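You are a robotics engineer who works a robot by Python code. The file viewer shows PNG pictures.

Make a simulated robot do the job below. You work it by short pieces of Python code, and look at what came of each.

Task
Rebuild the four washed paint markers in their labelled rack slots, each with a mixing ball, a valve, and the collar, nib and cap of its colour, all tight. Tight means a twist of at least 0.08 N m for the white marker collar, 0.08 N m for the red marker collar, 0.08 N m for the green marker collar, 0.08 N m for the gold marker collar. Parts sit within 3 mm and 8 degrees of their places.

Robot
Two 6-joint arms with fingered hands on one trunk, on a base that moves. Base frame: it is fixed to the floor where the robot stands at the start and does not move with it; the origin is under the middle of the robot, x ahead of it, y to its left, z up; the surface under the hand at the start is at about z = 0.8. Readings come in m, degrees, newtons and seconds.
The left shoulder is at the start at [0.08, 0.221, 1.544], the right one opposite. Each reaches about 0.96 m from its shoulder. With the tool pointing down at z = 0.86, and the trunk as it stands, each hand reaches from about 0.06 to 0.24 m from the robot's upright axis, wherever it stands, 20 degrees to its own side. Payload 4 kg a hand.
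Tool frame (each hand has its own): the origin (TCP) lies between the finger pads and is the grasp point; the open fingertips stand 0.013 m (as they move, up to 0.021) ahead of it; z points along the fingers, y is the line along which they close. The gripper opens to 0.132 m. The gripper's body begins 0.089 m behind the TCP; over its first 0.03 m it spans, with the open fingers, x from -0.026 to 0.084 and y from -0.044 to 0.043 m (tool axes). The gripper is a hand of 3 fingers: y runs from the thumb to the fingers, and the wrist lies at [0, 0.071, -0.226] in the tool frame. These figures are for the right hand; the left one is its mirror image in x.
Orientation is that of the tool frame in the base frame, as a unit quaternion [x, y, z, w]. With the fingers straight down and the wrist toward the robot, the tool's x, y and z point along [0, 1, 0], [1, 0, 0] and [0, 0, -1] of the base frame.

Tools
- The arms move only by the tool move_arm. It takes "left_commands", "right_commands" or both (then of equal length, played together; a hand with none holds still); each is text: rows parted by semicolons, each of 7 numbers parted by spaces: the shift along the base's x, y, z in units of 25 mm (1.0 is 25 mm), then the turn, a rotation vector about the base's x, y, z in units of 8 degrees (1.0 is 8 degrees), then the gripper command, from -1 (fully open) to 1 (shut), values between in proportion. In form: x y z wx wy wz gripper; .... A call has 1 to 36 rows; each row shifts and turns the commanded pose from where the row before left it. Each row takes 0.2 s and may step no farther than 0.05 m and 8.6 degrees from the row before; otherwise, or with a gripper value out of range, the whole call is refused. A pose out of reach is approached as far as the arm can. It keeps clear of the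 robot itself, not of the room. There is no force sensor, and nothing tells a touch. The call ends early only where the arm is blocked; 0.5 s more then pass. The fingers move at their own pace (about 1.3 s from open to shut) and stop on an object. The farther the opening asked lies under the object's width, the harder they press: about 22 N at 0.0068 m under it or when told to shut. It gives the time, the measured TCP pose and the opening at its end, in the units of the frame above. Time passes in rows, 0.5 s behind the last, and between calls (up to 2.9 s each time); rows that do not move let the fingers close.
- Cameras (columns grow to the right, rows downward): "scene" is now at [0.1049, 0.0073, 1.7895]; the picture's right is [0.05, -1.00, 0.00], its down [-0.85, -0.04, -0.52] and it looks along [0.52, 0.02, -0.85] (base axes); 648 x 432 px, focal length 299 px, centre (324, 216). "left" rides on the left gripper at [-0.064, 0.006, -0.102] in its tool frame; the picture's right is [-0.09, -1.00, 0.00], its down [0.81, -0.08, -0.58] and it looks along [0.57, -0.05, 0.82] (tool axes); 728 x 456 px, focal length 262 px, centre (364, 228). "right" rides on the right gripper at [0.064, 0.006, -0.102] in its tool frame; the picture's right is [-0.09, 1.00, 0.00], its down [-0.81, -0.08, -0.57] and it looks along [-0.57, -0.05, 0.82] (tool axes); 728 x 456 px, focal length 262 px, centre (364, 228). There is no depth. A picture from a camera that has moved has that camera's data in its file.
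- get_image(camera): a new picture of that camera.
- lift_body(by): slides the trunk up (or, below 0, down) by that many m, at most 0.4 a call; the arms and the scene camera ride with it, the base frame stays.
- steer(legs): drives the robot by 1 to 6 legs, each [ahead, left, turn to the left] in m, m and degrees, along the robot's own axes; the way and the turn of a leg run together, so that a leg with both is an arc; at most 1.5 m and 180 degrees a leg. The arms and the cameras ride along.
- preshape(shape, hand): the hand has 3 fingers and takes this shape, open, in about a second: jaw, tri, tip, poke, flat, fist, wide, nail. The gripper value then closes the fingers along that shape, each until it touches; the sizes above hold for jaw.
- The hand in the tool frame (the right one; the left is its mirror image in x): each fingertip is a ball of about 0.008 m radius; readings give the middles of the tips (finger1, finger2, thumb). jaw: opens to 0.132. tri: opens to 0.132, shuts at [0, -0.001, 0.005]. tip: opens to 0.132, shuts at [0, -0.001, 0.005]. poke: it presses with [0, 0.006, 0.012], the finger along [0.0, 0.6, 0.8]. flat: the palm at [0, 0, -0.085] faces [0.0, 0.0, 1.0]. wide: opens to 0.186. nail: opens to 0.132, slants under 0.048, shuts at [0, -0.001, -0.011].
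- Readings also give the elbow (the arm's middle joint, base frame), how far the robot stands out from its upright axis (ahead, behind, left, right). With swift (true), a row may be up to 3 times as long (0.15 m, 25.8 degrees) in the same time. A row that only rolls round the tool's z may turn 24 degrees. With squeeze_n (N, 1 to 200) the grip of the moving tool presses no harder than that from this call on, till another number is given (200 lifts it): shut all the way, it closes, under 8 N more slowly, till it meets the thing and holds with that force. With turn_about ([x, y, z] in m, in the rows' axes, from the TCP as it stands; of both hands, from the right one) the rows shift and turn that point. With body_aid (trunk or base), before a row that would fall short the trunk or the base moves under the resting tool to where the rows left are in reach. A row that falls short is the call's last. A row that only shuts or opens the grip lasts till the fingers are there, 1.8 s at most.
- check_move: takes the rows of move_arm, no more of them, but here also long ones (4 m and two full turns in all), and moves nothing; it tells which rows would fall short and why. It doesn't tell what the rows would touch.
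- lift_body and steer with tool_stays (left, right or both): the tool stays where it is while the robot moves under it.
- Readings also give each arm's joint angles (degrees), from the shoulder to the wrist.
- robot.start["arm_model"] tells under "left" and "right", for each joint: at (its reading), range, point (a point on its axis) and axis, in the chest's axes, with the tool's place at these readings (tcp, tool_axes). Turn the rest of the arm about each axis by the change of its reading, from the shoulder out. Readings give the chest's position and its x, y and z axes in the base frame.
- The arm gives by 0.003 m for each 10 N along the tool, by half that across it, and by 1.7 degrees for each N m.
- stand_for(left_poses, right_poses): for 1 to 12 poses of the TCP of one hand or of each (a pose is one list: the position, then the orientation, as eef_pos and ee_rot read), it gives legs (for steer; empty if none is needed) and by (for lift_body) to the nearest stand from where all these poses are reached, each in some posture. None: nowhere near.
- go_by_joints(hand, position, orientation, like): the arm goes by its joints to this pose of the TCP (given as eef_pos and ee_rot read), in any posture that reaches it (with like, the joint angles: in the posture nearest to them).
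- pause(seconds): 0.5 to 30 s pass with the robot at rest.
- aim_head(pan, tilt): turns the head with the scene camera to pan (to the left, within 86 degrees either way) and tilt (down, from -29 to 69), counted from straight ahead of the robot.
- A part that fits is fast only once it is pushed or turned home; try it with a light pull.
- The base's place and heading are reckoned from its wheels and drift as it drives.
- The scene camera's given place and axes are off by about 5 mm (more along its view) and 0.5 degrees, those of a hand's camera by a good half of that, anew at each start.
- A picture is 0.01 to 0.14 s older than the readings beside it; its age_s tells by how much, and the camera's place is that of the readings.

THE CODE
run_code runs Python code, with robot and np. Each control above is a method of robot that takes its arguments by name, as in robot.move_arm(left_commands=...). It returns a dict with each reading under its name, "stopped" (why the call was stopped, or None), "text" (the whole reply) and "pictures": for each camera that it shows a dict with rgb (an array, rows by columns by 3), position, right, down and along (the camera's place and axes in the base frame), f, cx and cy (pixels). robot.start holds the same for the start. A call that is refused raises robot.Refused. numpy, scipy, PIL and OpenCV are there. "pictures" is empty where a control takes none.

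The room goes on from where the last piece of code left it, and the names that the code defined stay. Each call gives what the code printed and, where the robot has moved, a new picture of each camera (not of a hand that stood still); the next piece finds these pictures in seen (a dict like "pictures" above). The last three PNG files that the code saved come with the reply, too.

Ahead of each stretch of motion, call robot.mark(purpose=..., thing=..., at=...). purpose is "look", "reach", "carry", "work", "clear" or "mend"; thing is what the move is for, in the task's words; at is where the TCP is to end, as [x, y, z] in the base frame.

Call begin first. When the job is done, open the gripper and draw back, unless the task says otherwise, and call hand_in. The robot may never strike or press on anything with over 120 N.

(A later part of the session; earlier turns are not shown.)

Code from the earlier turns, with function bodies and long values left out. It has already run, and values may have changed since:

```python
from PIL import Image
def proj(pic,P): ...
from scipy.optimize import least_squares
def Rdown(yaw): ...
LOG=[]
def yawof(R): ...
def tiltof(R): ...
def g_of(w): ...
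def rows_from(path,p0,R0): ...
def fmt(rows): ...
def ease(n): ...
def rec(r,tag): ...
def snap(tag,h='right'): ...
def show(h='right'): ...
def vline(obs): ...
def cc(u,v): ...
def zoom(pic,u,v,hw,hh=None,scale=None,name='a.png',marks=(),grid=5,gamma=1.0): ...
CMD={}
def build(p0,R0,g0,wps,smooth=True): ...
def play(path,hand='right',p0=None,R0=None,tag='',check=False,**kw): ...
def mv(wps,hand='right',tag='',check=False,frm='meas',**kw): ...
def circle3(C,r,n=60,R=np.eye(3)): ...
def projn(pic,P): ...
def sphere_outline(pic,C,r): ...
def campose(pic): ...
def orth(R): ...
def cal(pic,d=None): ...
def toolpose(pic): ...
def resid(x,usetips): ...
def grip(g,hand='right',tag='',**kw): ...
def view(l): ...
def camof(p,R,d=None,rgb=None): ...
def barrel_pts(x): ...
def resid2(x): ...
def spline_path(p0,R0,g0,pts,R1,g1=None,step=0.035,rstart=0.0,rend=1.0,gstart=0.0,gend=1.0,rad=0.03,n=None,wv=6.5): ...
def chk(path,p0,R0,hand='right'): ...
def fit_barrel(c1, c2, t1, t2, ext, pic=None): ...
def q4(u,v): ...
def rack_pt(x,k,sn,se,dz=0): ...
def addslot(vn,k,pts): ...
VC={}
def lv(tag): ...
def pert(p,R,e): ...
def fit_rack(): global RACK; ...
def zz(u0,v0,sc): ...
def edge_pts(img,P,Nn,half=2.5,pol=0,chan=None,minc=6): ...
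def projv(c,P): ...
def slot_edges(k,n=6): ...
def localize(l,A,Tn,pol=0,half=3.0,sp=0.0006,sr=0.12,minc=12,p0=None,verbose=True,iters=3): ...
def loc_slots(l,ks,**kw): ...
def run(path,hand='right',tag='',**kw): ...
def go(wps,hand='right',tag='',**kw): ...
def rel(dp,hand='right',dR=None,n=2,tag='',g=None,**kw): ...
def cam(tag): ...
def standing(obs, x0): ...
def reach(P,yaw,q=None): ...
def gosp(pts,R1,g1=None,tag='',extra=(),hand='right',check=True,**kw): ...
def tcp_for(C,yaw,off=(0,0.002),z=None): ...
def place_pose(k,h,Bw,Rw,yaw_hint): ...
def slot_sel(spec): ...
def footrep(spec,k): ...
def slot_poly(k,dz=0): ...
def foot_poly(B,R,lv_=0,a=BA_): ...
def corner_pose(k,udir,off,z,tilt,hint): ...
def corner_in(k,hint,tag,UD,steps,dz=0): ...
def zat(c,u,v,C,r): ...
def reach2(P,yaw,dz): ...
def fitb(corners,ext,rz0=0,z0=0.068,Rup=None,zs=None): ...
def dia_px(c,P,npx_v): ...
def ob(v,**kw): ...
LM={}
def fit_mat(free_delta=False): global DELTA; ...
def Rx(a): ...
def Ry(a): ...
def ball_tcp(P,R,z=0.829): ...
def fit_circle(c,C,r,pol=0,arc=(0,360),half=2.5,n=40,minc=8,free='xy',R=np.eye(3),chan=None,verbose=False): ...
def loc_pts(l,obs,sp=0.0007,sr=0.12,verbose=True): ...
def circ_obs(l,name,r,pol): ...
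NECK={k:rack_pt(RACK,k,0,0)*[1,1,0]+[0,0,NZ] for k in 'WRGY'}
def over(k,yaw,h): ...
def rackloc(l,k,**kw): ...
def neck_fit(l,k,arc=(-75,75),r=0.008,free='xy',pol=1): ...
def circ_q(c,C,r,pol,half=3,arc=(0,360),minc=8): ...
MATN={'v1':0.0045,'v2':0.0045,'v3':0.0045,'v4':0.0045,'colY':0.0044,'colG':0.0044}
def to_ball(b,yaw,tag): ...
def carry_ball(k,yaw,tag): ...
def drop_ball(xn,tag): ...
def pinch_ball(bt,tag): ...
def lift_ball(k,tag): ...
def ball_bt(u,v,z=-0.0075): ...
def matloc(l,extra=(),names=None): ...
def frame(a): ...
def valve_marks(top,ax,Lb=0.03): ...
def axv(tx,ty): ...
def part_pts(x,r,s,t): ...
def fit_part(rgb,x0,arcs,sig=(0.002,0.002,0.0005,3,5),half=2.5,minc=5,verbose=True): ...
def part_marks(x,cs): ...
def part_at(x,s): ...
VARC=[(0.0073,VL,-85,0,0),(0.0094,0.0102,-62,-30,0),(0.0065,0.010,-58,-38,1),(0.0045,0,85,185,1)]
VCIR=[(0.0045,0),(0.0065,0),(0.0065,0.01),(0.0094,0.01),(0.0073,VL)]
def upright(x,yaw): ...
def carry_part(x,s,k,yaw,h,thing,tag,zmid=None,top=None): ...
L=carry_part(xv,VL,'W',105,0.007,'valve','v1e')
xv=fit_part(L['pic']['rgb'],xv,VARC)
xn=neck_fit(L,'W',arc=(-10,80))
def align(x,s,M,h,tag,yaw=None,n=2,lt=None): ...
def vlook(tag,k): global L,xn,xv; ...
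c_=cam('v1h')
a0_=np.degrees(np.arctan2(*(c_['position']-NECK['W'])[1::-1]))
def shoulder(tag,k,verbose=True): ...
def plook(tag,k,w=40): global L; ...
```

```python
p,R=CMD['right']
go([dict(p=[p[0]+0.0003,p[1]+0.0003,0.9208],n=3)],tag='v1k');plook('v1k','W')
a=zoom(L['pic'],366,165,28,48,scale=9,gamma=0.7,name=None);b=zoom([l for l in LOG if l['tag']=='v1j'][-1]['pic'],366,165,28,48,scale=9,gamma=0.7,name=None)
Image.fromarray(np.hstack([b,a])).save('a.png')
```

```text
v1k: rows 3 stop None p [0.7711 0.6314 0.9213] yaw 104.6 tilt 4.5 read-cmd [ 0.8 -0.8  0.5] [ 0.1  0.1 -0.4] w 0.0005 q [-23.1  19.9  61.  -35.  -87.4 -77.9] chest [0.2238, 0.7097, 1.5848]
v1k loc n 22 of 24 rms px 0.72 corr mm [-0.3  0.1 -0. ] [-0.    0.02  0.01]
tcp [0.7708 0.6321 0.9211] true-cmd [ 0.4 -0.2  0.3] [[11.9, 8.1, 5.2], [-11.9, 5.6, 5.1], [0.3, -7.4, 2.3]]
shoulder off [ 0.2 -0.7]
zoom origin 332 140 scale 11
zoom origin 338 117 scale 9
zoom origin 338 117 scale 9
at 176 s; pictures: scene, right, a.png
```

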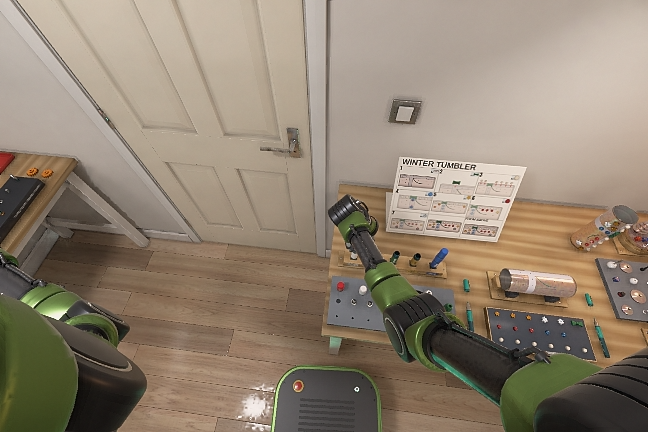

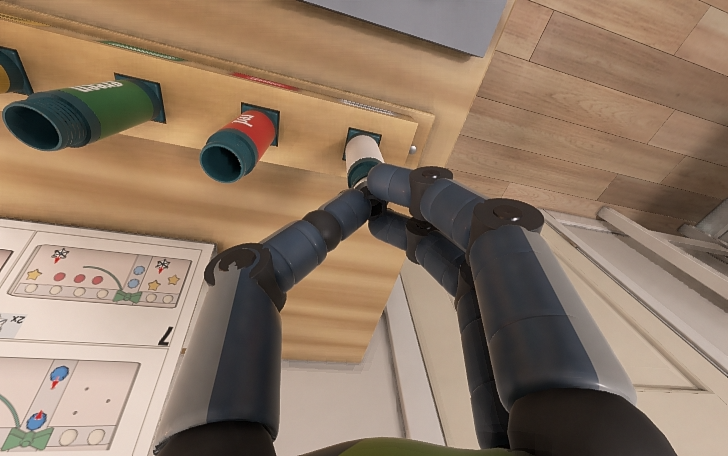

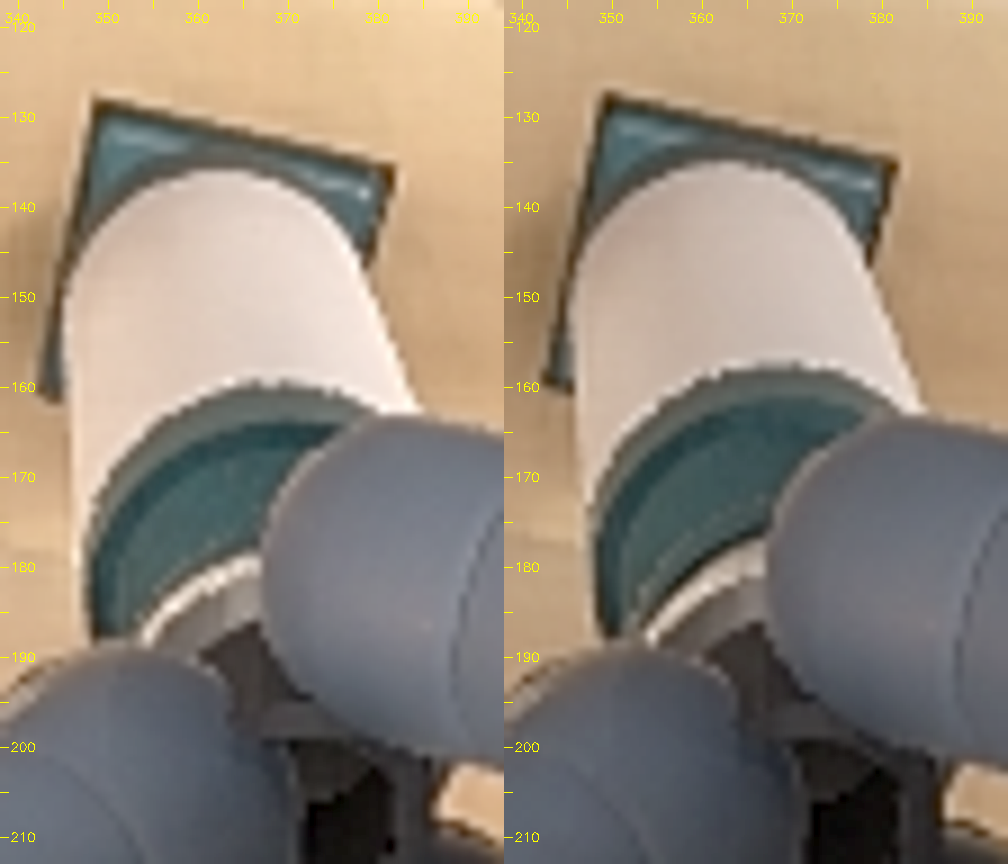

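```python
p,R=CMD['right']
go([dict(p=[p[0],p[1],0.9150],n=2),dict(p=[p[0],p[1],0.9060],n=3)],tag='v1l');plook('v1l','W')
a=zoom(L['pic'],366,165,28,48,scale=9,gamma=0.7,name=None);b=zoom([l for l in LOG if l['tag']=='v1j'][-1]['pic'],366,165,28,48,scale=9,gamma=0.7,name=None)
Image.fromarray(np.hstack([b,a])).save('a.png')
```

```text
v1l: rows 5 stop None p [0.7717 0.6326 0.9166] yaw 104.7 tilt 4.6 read-cmd [ 1.4  0.4 10.6] [ 0.3 -0.1 -0.3] w 0.0023 q [-23.   20.9  58.5 -35.  -86.  -77.2] chest [0.2194, 0.7094, 1.5846]
v1l loc n 20 of 24 rms px 0.61 corr mm [ 0.1  0.5 -0.4] [ 0.03 -0.01  0.01]
tcp [0.7722 0.6326 0.916 ] true-cmd [ 1.9  0.4 10. ] [[11.9, 8.1, 5.2], [-11.9, 5.6, 5.1], [0.3, -7.4, 2.3]]
shoulder off [ 1.2 -0.4]
zoom origin 332 140 scale 11
zoom origin 338 117 scale 9
zoom origin 338 117 scale 9
at 177 s; pictures: scene, right, a.png
```

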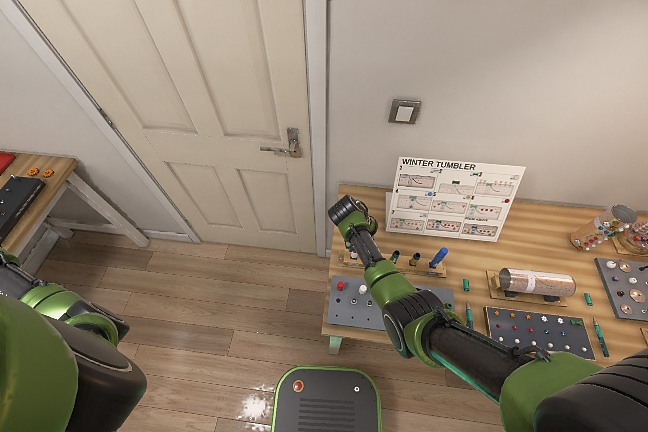

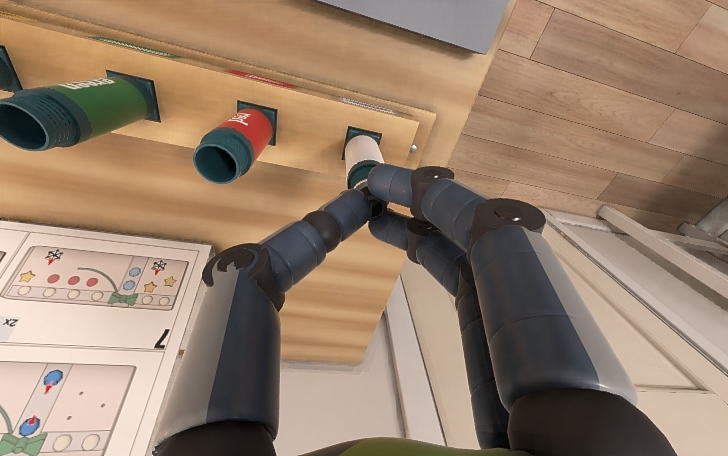

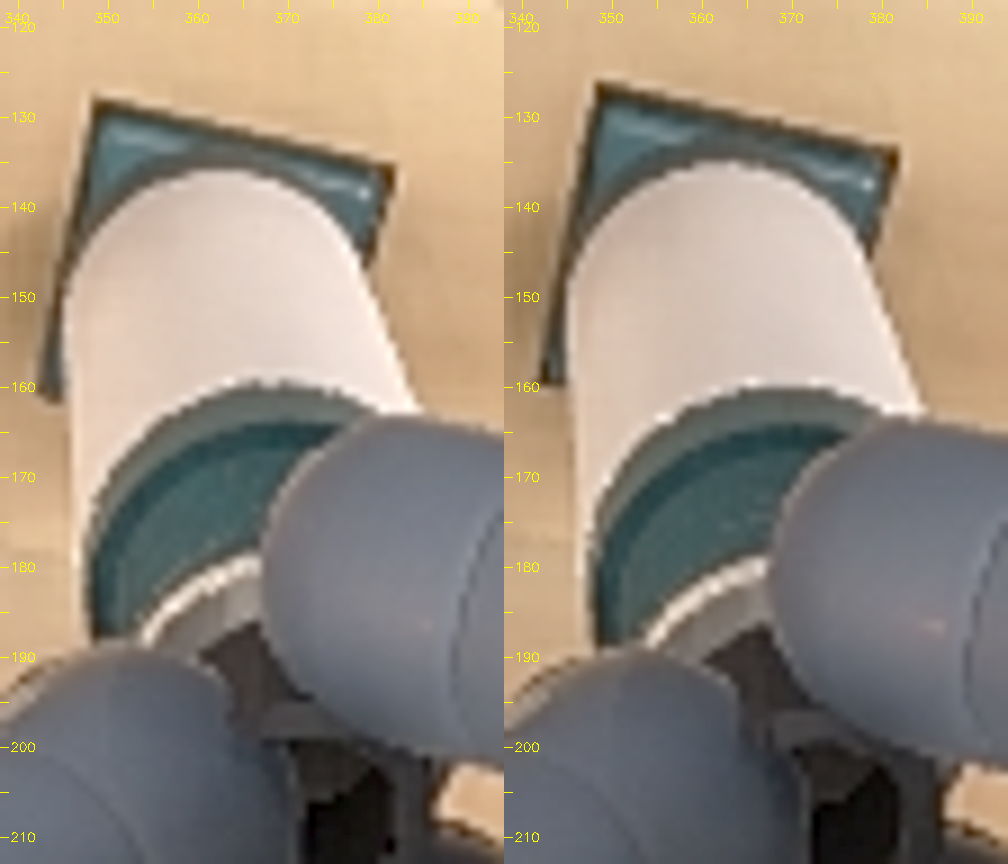

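```python
def release_up(w,tag,z_unload=None,thing='valve'):
    p,R=CMD['right'];robot.mark(purpose='clear',thing=thing,at=(p+[0,0,0.03]).round(3).tolist())
    wp=[]
    if z_unload: wp.append(dict(p=[p[0],p[1],z_unload],n=1))
    wp.append(dict(g=g_of(w),n=1,gnow=True))
    return go(wp,tag=tag)
def to_valve(v,yaw,tag):
    p,R=CMD['right'];Rv=Rdown(yaw)@Rx(-5);T=LM[v]-Rv@np.array([0,0.0025,0.0017]);T[2]-=0.0004
    robot.mark(purpose='reach',thing='valve',at=T.round(3).tolist())
    mid=(p+T)/2;mid[2]=0.935
    gosp([p+[0,0,0.03],mid,T+[0.002,0,0.045],T],Rv,tag=tag,step=0.022,rstart=0.1,rend=0.7,rad=0.025)
    l=snap(tag);p,R=matloc(l);vt=R.T@(LM[v]-p);print('valve top in tool',(vt*1000).round(1),(l['tips']*1000).round(1).tolist())
    c_=cam(tag);zoom(c_,372,200,60,45,scale=8,gamma=0.6,marks=[projv(c_,circle3(LM[v],0.0065)),projv(c_,circle3(LM[v]-[0,0,0.01],0.0094))]);return l,vt
release_up(0.022,'v1m',0.9165)
L,vt=to_valve('v2',98,'v2a')
```

```text
v1m: rows 2 stop None p [0.7696 0.6315 0.9179] yaw 104.7 tilt 4.5 read-cmd [-0.7 -0.7  1.4] [ 0.1  0.1 -0.3] w 0.0222 q [-23.1  19.9  60.4 -35.  -86.9 -77.6] chest [0.224, 0.7104, 1.5837]
v2a: rows 11 stop None p [0.6094 0.6329 0.8423] yaw 98.0 tilt 5.1 read-cmd [0.3 0.8 1. ] [ 0.1 -0.   0. ] w 0.0232 q [-32.9   0.4  72.8 -31.3 -89.5 -60.2] chest [0.2235, 0.7106, 1.5838]
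['v2', 'v3', 'v4', 'h1', 'h2', 'h3', 'h4']
v2a loc 7 rms px 0.28 corr [ 0.1  0.6 -0.1] [ 0.03 -0.04 -0.03] true-cmd [0.4 0.9 1.1]
valve top in tool [0.5 1.6 2.3] [[12.0, 18.8, 5.1], [-11.3, 19.3, 4.4], [-0.1, -19.9, 3.6]]
zoom origin 312 155 scale 8
at 181 s; pictures: scene, right, a.png
```

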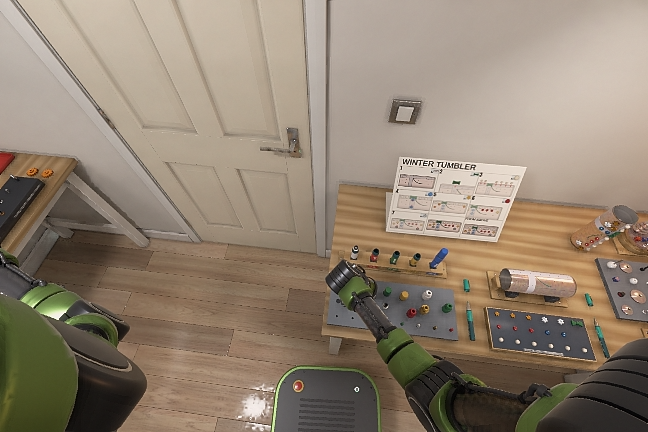

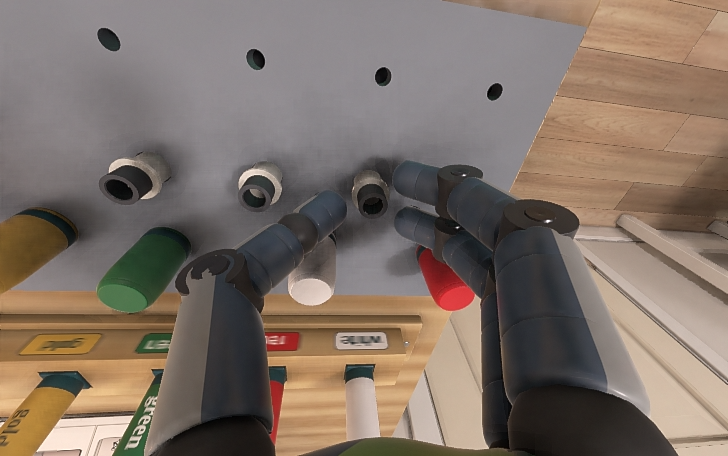

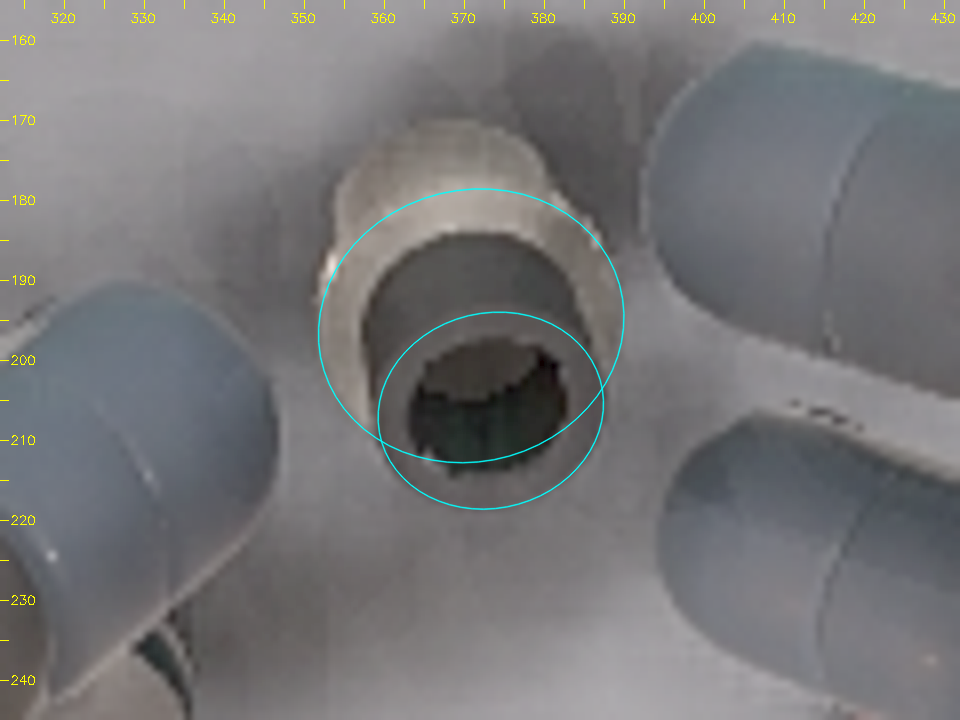

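```python
def pick_valve(v,vt,tag,w=0.003,sq=9):
    global L,xv
    p,R=CMD['right'];d=R@(vt-np.array([0,0.0025,0.0015]));print('adj',(d*1000).round(1))
    go([dict(p=p+d,g=g_of(0.012),n=1),dict(g=g_of(w),n=1,gnow=True),dict(n=1)],tag=tag+'c',squeeze_n=sq)
    l=snap(tag+'c');print((l['tips']*1000).round(1).tolist())
    x=fit_part(l['pic']['rgb'],[0,0.0025,0.002,0,-5],[(0.0073,0.0243,-85,0,0)]+VARC[1:])
    zoom(l['pic'],372,190,35,35,scale=12,gamma=0.6,name='b.png',marks=part_marks(x,VCIR[:-1]))
    MATN.pop(v,None)
    robot.mark(purpose='carry',thing='valve',at=(CMD['right'][0]+[0,0,0.02]).round(3).tolist())
    rel([0,0,0.022],n=3,tag=tag+'d');L=snap(tag+'d');print((L['tips']*1000).round(1).tolist());xv=fit_part(L['pic']['rgb'],x,VARC)
    zoom(L['pic'],372,190,35,35,scale=12,gamma=0.6,marks=part_marks(xv,VCIR))
pick_valve('v2',vt+[0.0002,0,0],'v2')
```

```text
adj [-0.6 -0.9 -0.9]
v2c: rows 3 stop None p [0.609  0.6318 0.8422] yaw 98.0 tilt 5.1 read-cmd [0.5 0.6 1.8] [ 0.1 -0.   0. ] w 0.0076 q [-32.8   0.3  72.7 -31.3 -89.3 -60.2] chest [0.2231, 0.7108, 1.5838]
[[12.1, 9.5, 4.6], [-11.9, 9.4, 4.0], [0.2, -10.0, 1.7]]
part top [-0.7  3.5  2.6] tilt [ 2.1 -8.8] n [11, 5, 3, 13] rms 0.29
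zoom origin 337 155 scale 12
v2d: rows 3 stop None p [0.608  0.6307 0.863 ] yaw 98.0 tilt 5.1 read-cmd [-0.5 -0.5  0.6] [ 0.1 -0.   0. ] w 0.0068 q [-32.6  -1.1  78.2 -31.4 -92.6 -62.4] chest [0.2232, 0.7104, 1.5838]
[[12.1, 9.5, 4.6], [-11.8, 9.5, 4.9], [-0.6, -9.9, 3.6]]
part top [-0.5  3.5  2.6] tilt [ -0.7 -10.2] n [11, 5, 3, 13] rms 0.33
zoom origin 337 155 scale 12
at 184 s; pictures: scene, right, b.png, a.png
```

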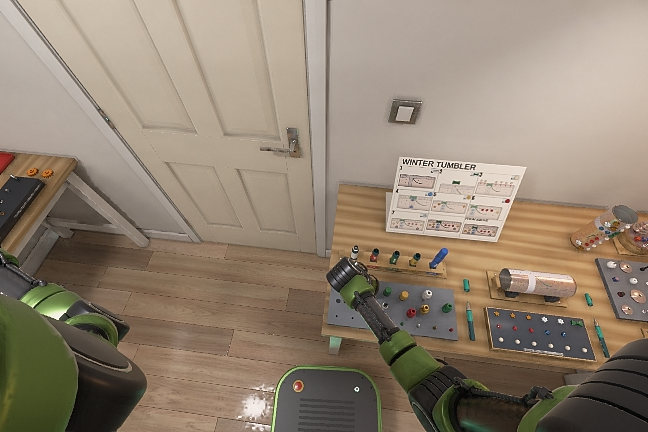

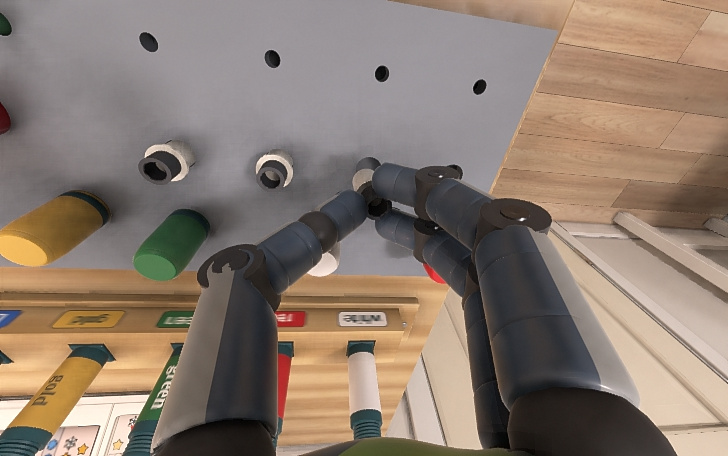

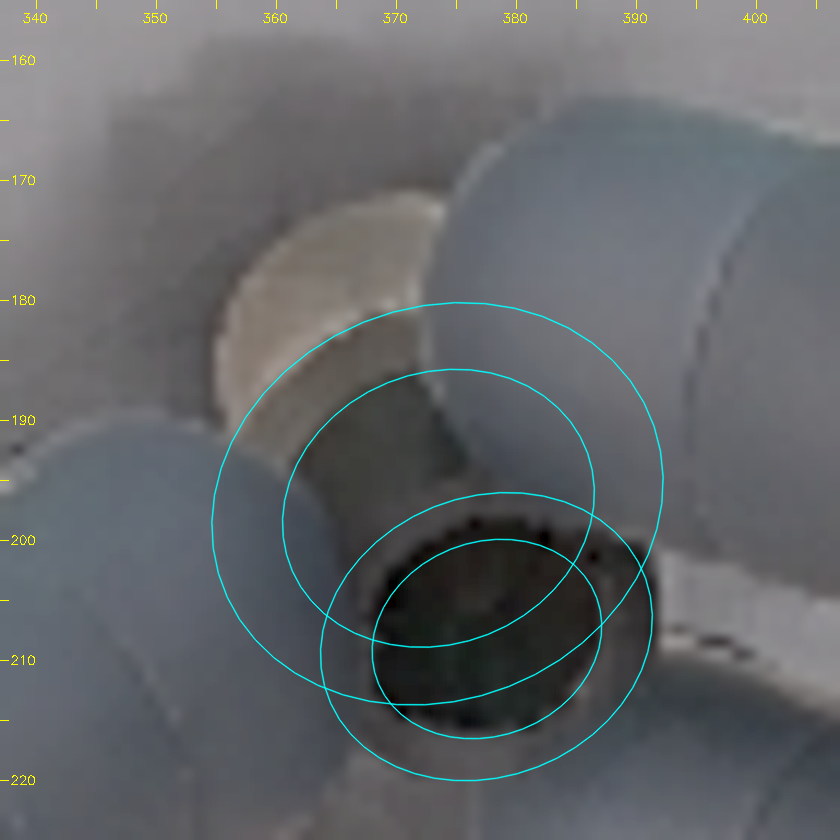

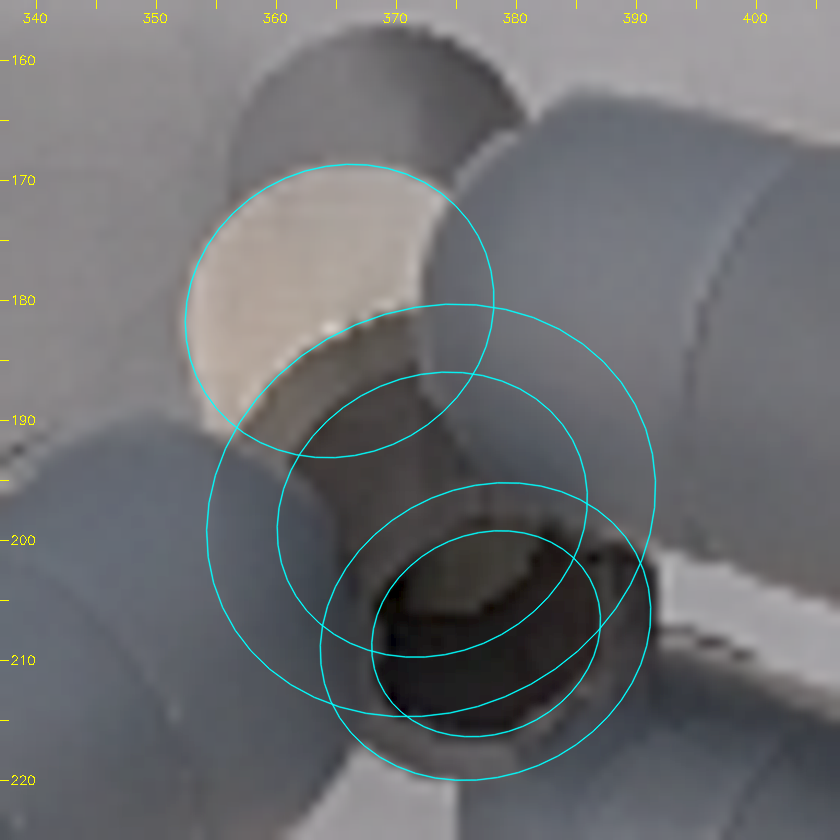

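```python
VL=0.030
VARC[0]=(0.0073,VL,-85,10,0);VCIR[-1]=(0.0073,VL)
xv=fit_part(L['pic']['rgb'],xv,VARC)
def valve_over(k,yaw,tag):
    global L,xv,xn
    L=carry_part(xv,VL,k,yaw,0.006,'valve',tag)
    xv=fit_part(L['pic']['rgb'],xv,VARC);xn=neck_fit(L,k,arc=(-10,80))
    c_=cam(tag);zoom(c_,372,185,40,40,scale=11,gamma=0.6,marks=part_marks(xv,VCIR[-1:])+[projv(c_,circle3(xn[:3],0.008)),projv(c_,circle3(xn[:3],0.0092))])
    p,R=VC[tag];print('foot-mouth',((p+R@part_at(xv,VL)-xn[:3])*1000).round(1),(R@axv(*xv[3:])).round(3),'true-cmd',((p-CMD['right'][0])*1000).round(1));shoulder(tag,k)
valve_over('R',100,'v2e')
```

```text
part top [-0.6  3.5  2.7] tilt [  0.2 -10.6] n [12, 5, 3, 13] rms 0.32
v2e: rows 11 stop None p [0.7641 0.5605 0.9423] yaw 99.9 tilt 10.6 read-cmd [ 0.1 -0.6 -0.2] [ 0.  -0.1 -0.1] w 0.0063 q [-12.3  13.8  74.2 -29.3 -89.1 -86.6] chest [0.2226, 0.7114, 1.583]
[[ 0.0121  0.0095  0.0043]
 [-0.0118  0.0096  0.0043]
 [-0.0006 -0.0099  0.0036]]
v2e loc n 20 of 24 rms px 0.17 corr mm [-0.2  0.5  0. ] [ 0.03  0.02 -0.01]
part top [-0.2  3.2  3.3] tilt [ -1.8 -10.2] n [12, 5, 3, 13] rms 0.46
circle [0.7651 0.5638 0.9045 0.008 ] n 39 rms 0.75
zoom origin 332 145 scale 11
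foot-mouth [-0.1  1.7  5.2] [ 0.034  0.014 -0.999] true-cmd [ 0.4  0.3 -0.1]
shoulder off [-0.  -0.5]
at 187 s; pictures: scene, right, a.png
```

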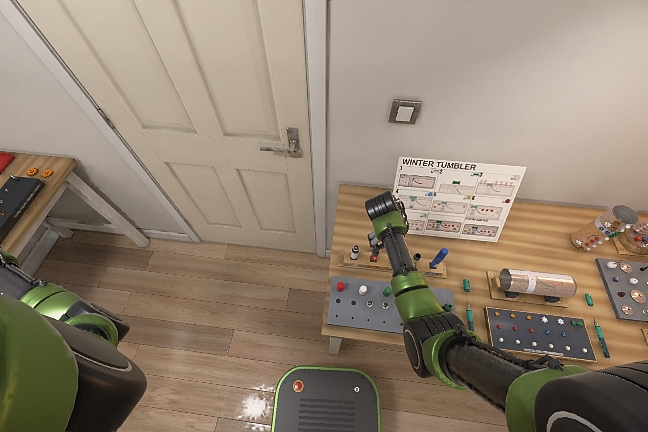

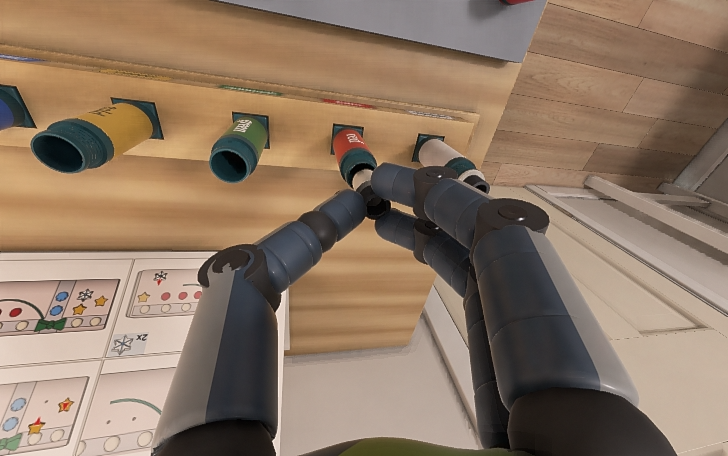

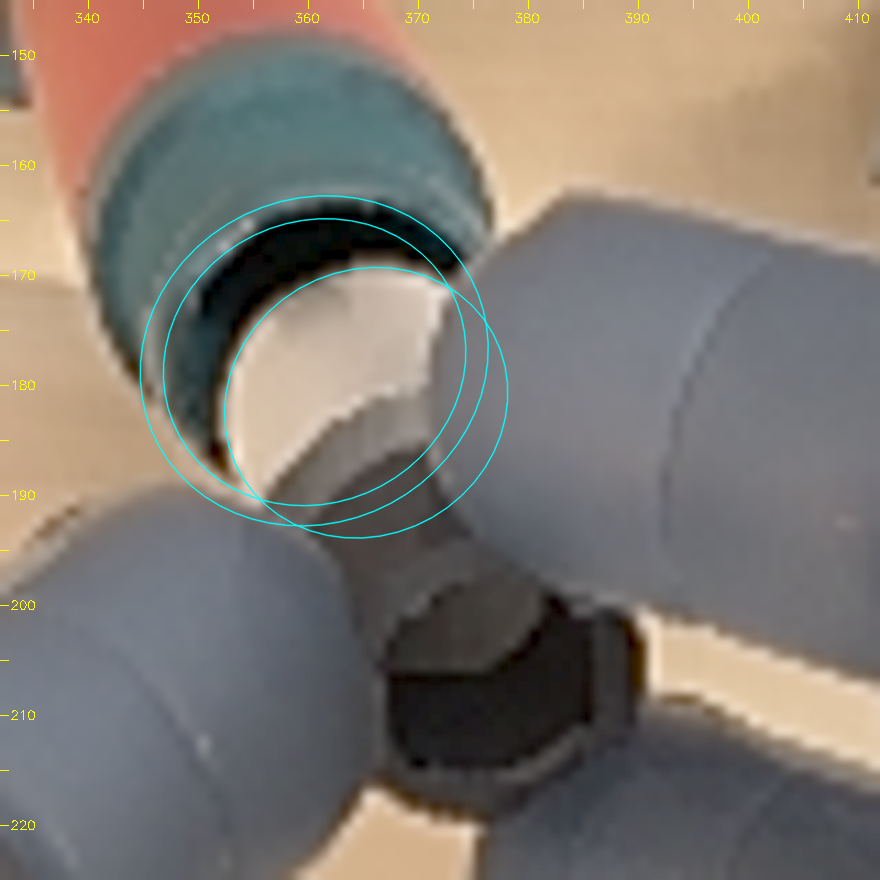

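```python
def multi_circle(tags,C,r,pol,arc=(0,360),free='xyzr',minc=8,half=2.5):
    x=np.array([*C,r],float);idx=[i for i,k in enumerate('xyzr') if k in free]
    t=np.radians(np.linspace(arc[0],arc[1],48,endpoint=False));D=np.c_[np.cos(t),np.sin(t),0*t]
    cs=[cam(g) for g in tags]
    for it in range(3):
        obs=[]
        for c in cs:
            U=projv(c,x[:3]+D*x[3]);Tn=projv(c,x[:3]+D*x[3]+1e-5*np.cross([0,0,1],D))-U;Tn/=np.linalg.norm(Tn,axis=1)[:,None];N=np.c_[Tn[:,1],-Tn[:,0]];N*=np.sign(((projv(c,x[:3]+D*x[3]*1.01)-U)*N).sum(1))[:,None]
            off,st=edge_pts(c['rgb'],U,N,half=half if it==0 else 1.5,pol=pol);ok=st>minc;obs.append((c,ok,U+N*off[:,None],N))
        def f(y):
            xx=x.copy();xx[idx]=y;return np.concatenate([((projv(c,xx[:3]+D*xx[3])-Q)*N).sum(1)[ok]/0.3 for c,ok,Q,N in obs])
        so=least_squares(f,x[idx],x_scale=0.001,loss='soft_l1');x[idx]=so.x
    print('multi',x.round(4),[o[1].sum() for o in obs],'rms',(0.3*np.sqrt(np.mean(so.fun**2))).round(2));return x
xg=multi_circle(['v2e','v1e','v1h','v1k'],NECK['G'],0.008,1)
xr=multi_circle(['b1g','v1e','v1h','v1k'],NECK['R'],0.008,1)
c_=cam('v2e');a0_=np.degrees(np.arctan2(*(c_['position']-NECK['R'])[1::-1]))
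xn=fit_circle(c_,[*NECK['R'][:2],xg[2]],xg[3],pol=1,arc=(a0_-50,a0_+70),free='xy',half=2.5,verbose=True,minc=8)
zoom(c_,372,185,40,40,scale=11,gamma=0.6,marks=part_marks(xv,VCIR[-1:])+[projv(c_,circle3(xn[:3],xn[3]))])
u=proj(c_,xg[:3]);zoom(c_,u[0],u[1],35,35,scale=11,gamma=0.6,name='b.png',marks=[projv(c_,circle3(xg[:3],xg[3]))])
u=proj(c_,NECK['W']);zoom(c_,u[0]-10,u[1],40,35,scale=11,gamma=0.6,name='c.png',marks=[projv(c_,circle3([*NECK['W'][:2],xg[2]],0.0094))])
```

```text
multi [0.7586 0.4953 0.9048 0.0084] [np.int64(48), np.int64(44), np.int64(46), np.int64(46)] rms 0.76
multi [0.7654 0.5635 0.9018 0.0085] [np.int64(47), np.int64(48), np.int64(48), np.int64(42)] rms 0.66
circle [0.7644 0.5651 0.9048 0.0084] n 33 rms 0.21
zoom origin 332 145 scale 11
zoom origin 194 132 scale 11
zoom origin 420 148 scale 11
at 187 s; pictures: a.png, b.png, c.png
```

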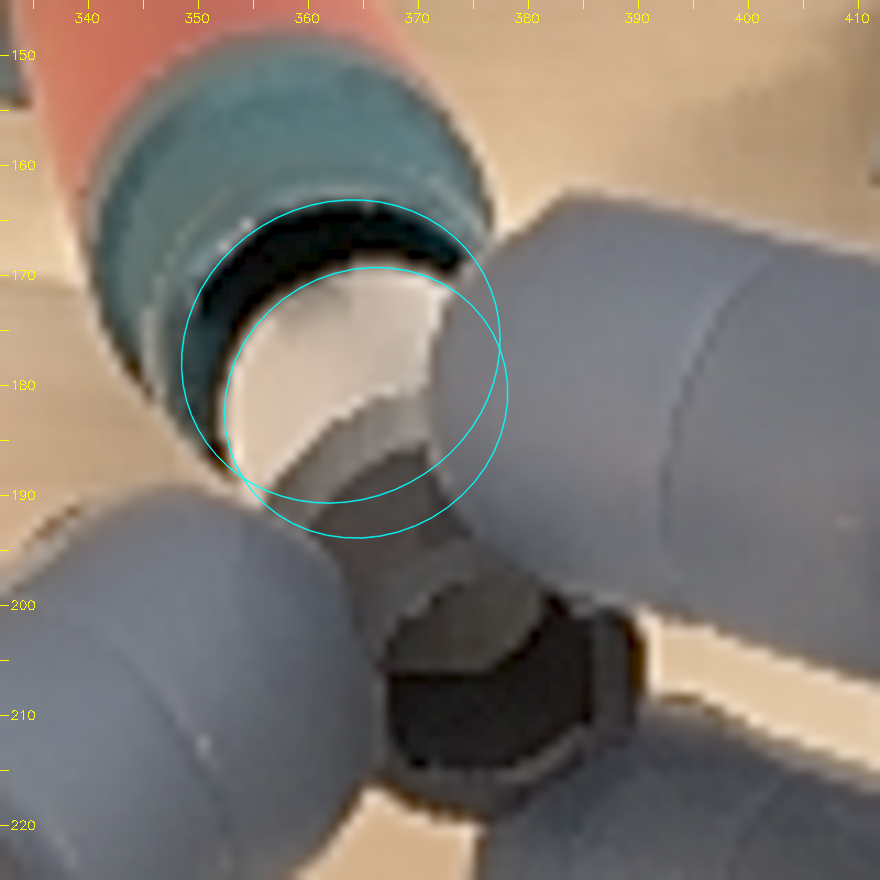

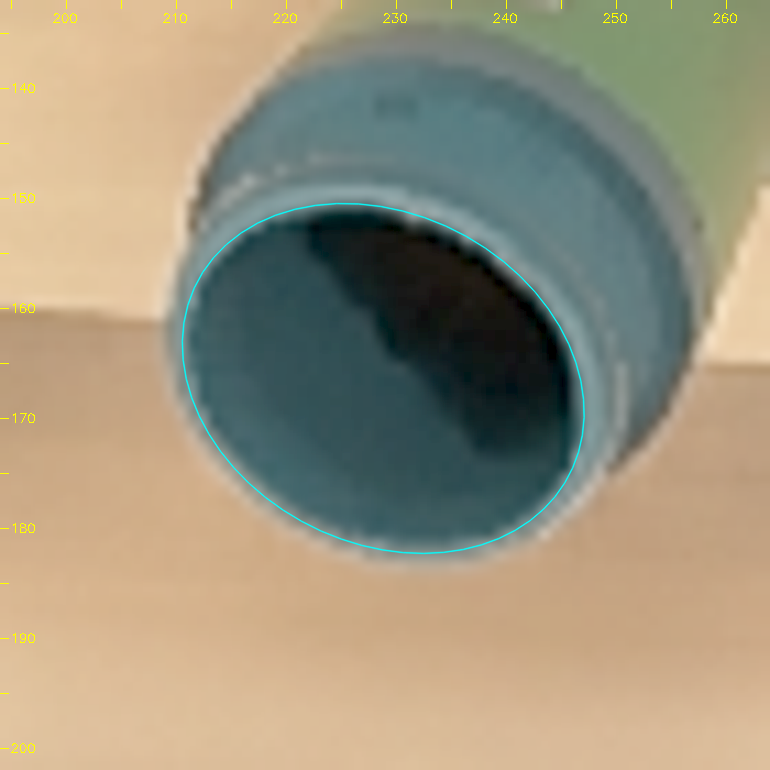

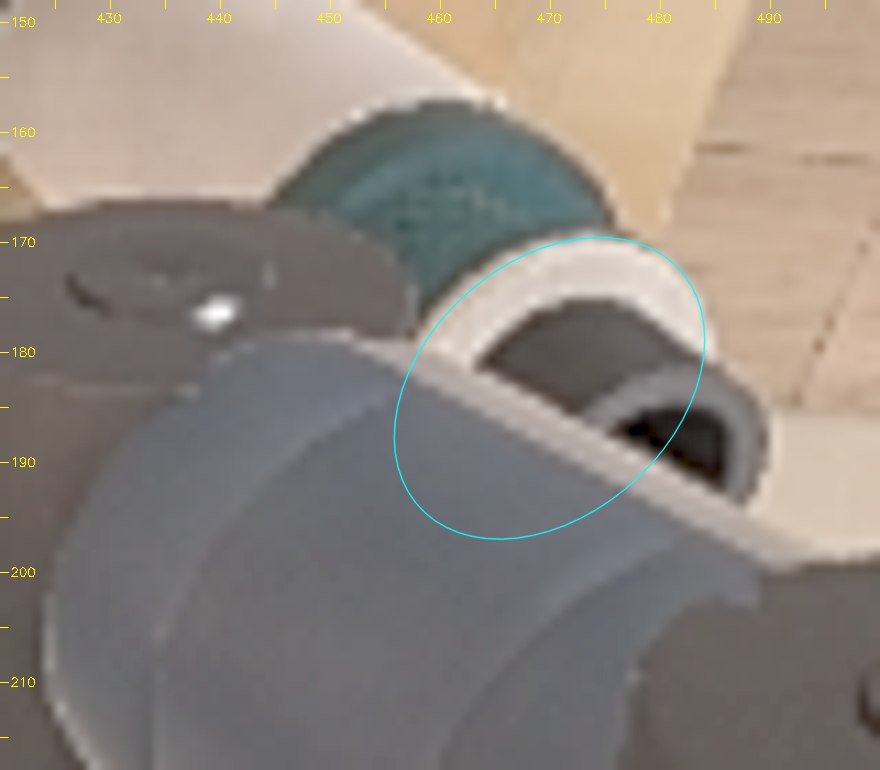

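```python
def enter(x,s,M,tag,depth=0.004,h=0.0015):
    pv,Rv=VC[L['tag']];pc,Rc=CMD['right'];f=pv+Rv@part_at(x,s);d=np.array(M[:3])-f
    off=pv-pc;d[:2]+=0.5*off[:2]
    print('shift',(d*1000).round(1))
    return go([dict(p=pc+d+[0,0,h],n=2),dict(p=pc+d-[0,0,depth],n=2)],tag=tag)
xn[:3]=[0.7643,0.5648,0.9045]
robot.mark(purpose='work',thing='valve',at=[0.764,0.560,0.917])
enter(xv,VL,xn,'v2f');vlook('v2f','R');shoulder('v2f','R')
```

```text
shift [-0.5 -0.6 -5.2]
v2f: rows 4 stop None p [0.7633 0.5611 0.9333] yaw 99.9 tilt 10.6 read-cmd [-0.2  0.6  0.1] [ 0.  -0.1 -0.1] w 0.0062 q [-12.3  13.8  72.5 -29.4 -87.6 -85.8] chest [0.2226, 0.7113, 1.583]
v2f loc n 22 of 24 rms px 0.6 corr mm [ 0.2  0.1 -0. ] [ 0.01 -0.01 -0.01]
part top [-0.3  3.2  3.4] tilt [ -3.  -10.3] n [12, 4, 3, 13] rms 0.37
zoom origin 332 145 scale 11
foot-mouth [ 0.5  0.5 -3.7] [ 0.057  0.013 -0.998] true-cmd [0.  0.6 0.3]
shoulder off [-0.1 -0.5]
at 188 s; pictures: scene, right, a.png
```

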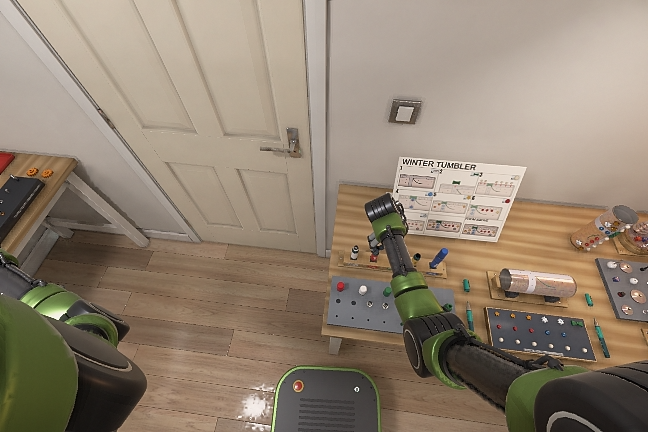

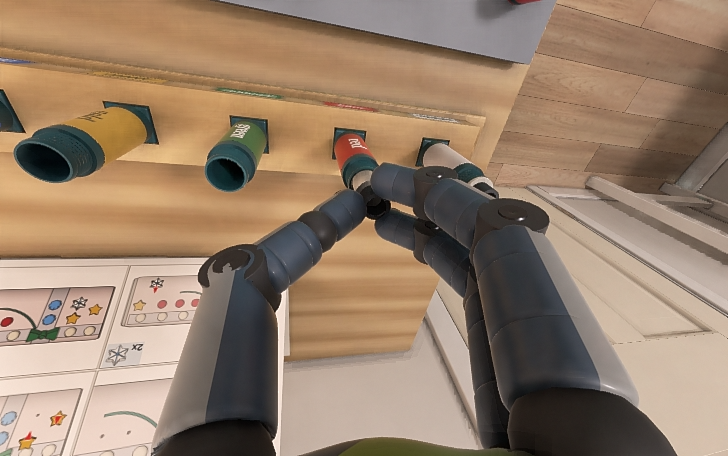

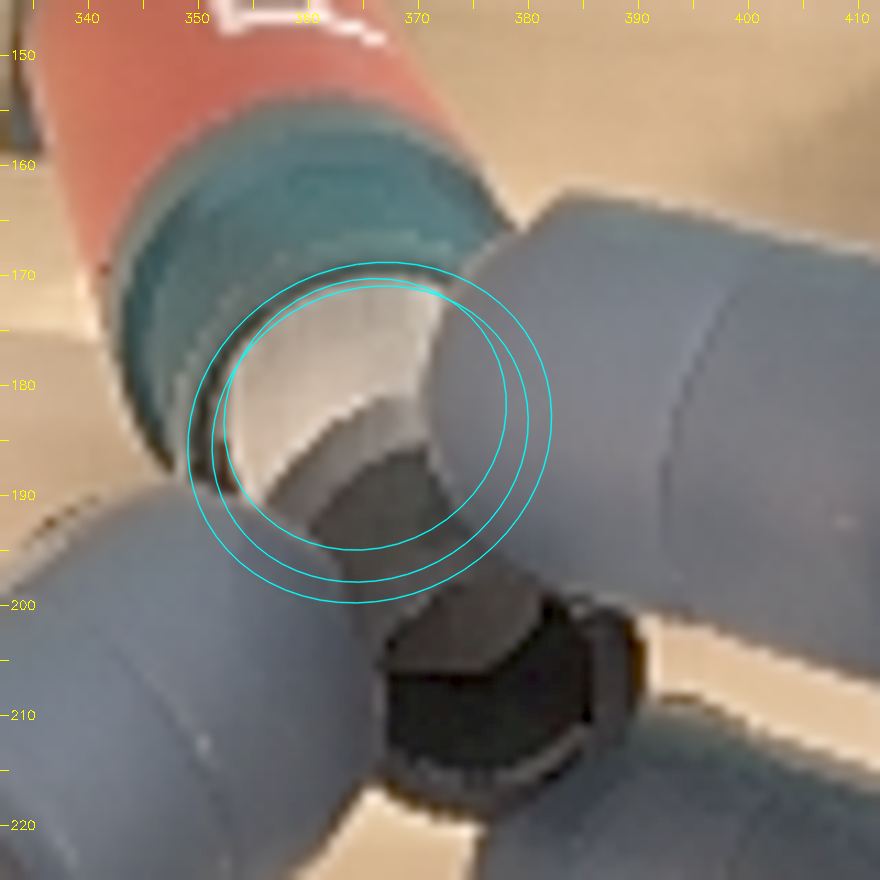

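```python
p,R=CMD['right']
go([dict(p=[p[0]+0.0003,p[1]-0.0002,0.9150],n=4)],tag='v2g');plook('v2g','R')
```

```text
v2g: rows 4 stop None p [0.7635 0.5607 0.9166] yaw 99.8 tilt 10.6 read-cmd [-0.3  0.4  1.6] [ 0.  -0.1 -0.2] w 0.0063 q [-12.3  14.7  68.5 -29.5 -84.9 -84.3] chest [0.2236, 0.7099, 1.5836]
v2g loc n 21 of 24 rms px 0.41 corr mm [ 0.2  0.6 -0.1] [ 0.03 -0.01  0.03]
tcp [0.7646 0.561  0.9171] true-cmd [0.8 0.7 2.1] [[12.1, 9.5, 4.3], [-11.8, 9.6, 4.3], [-0.6, -9.9, 3.6]]
shoulder off [2.1 0.5]
zoom origin 332 140 scale 11
at 189 s; pictures: scene, right, a.png
```

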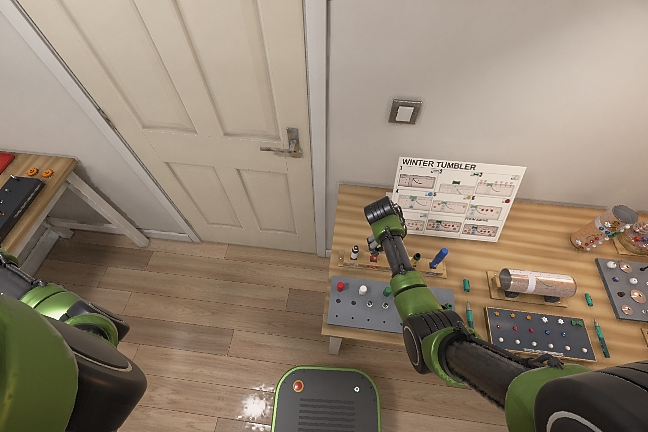

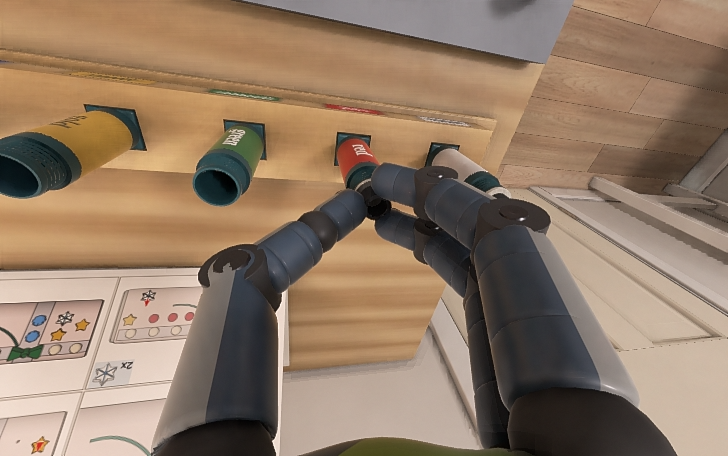

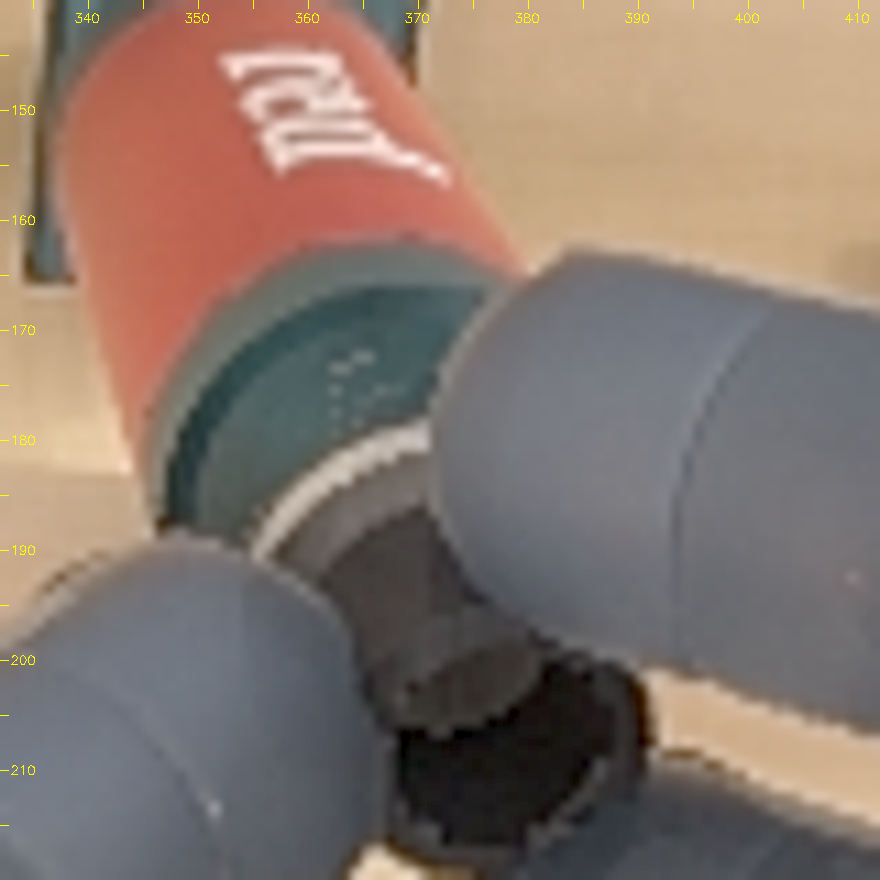

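```python
def to_valve(v,yaw,tag):
    p,R=CMD['right'];Rv=Rdown(yaw)@Rx(-9);T=LM[v]-Rv@np.array([0,0.003,0.0020]);T[2]-=0.0008;T[:2]-=[0.0002,0.0004]
    robot.mark(purpose='reach',thing='valve',at=T.round(3).tolist())
    mid=(p+T)/2;mid[2]=0.935
    gosp([p+[0,0,0.03],mid,T+[0.002,0,0.045],T],Rv,tag=tag,step=0.022,rstart=0.1,rend=0.7,rad=0.025)
    l=snap(tag);p,R=matloc(l);c_=cam(tag);x=fit_circle(c_,LM[v],0.0045,pol=1);vt=R.T@(x[:3]-p);print('valve top in tool',(vt*1000).round(1),(l['tips']*1000).round(1).tolist())
    zoom(c_,372,200,60,45,scale=8,gamma=0.6,marks=[projv(c_,circle3(LM[v],0.0065)),projv(c_,circle3(LM[v]-[0,0,0.01],0.0094))]);return l,vt
rel([0,0,-0.003],n=1,tag='v2h')
release_up(0.022,'v2i',0.9168)
L,vt=to_valve('v3',95,'v3a')
```

```text
v2h: rows 1 stop None p [0.764  0.5598 0.9169] yaw 100.0 tilt 10.6 read-cmd [ 0.2 -0.5  4.9] [ 0.1 -0.3 -0.1] w 0.0065 q [-12.2  14.7  68.3 -29.5 -84.6 -84.1] chest [0.222, 0.71, 1.5849]
v2i: rows 2 stop None p [0.7638 0.56   0.9181] yaw 100.0 tilt 10.7 read-cmd [ 0.  -0.3  1.3] [ 0.2 -0.2 -0.1] w 0.0232 q [-12.2  14.4  68.9 -29.5 -85.1 -84.4] chest [0.224, 0.7095, 1.5834]
v3a: rows 11 stop None p [0.6055 0.5781 0.8415] yaw 95.2 tilt 9.0 read-cmd [ 0.7 -1.1  0.8] [-0.1  0.2  0.2] w 0.0216 q [-22.5  -4.7  78.6 -29.5 -84.9 -67. ] chest [0.2222, 0.7109, 1.5841]
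['v3', 'v4', 'h1', 'h2', 'h3', 'h4']
v3a loc 6 rms px 0.26 corr [ 0.   0.4 -0.3] [-0.05 -0.02 -0.  ] true-cmd [ 0.4 -0.6  0.6]
valve top in tool [0.1 3.9 1.9] [[12.1, 19.1, 4.5], [-12.0, 19.5, 5.8], [-0.2, -19.5, 4.1]]
zoom origin 312 155 scale 8
at 195 s; pictures: scene, right, a.png
```

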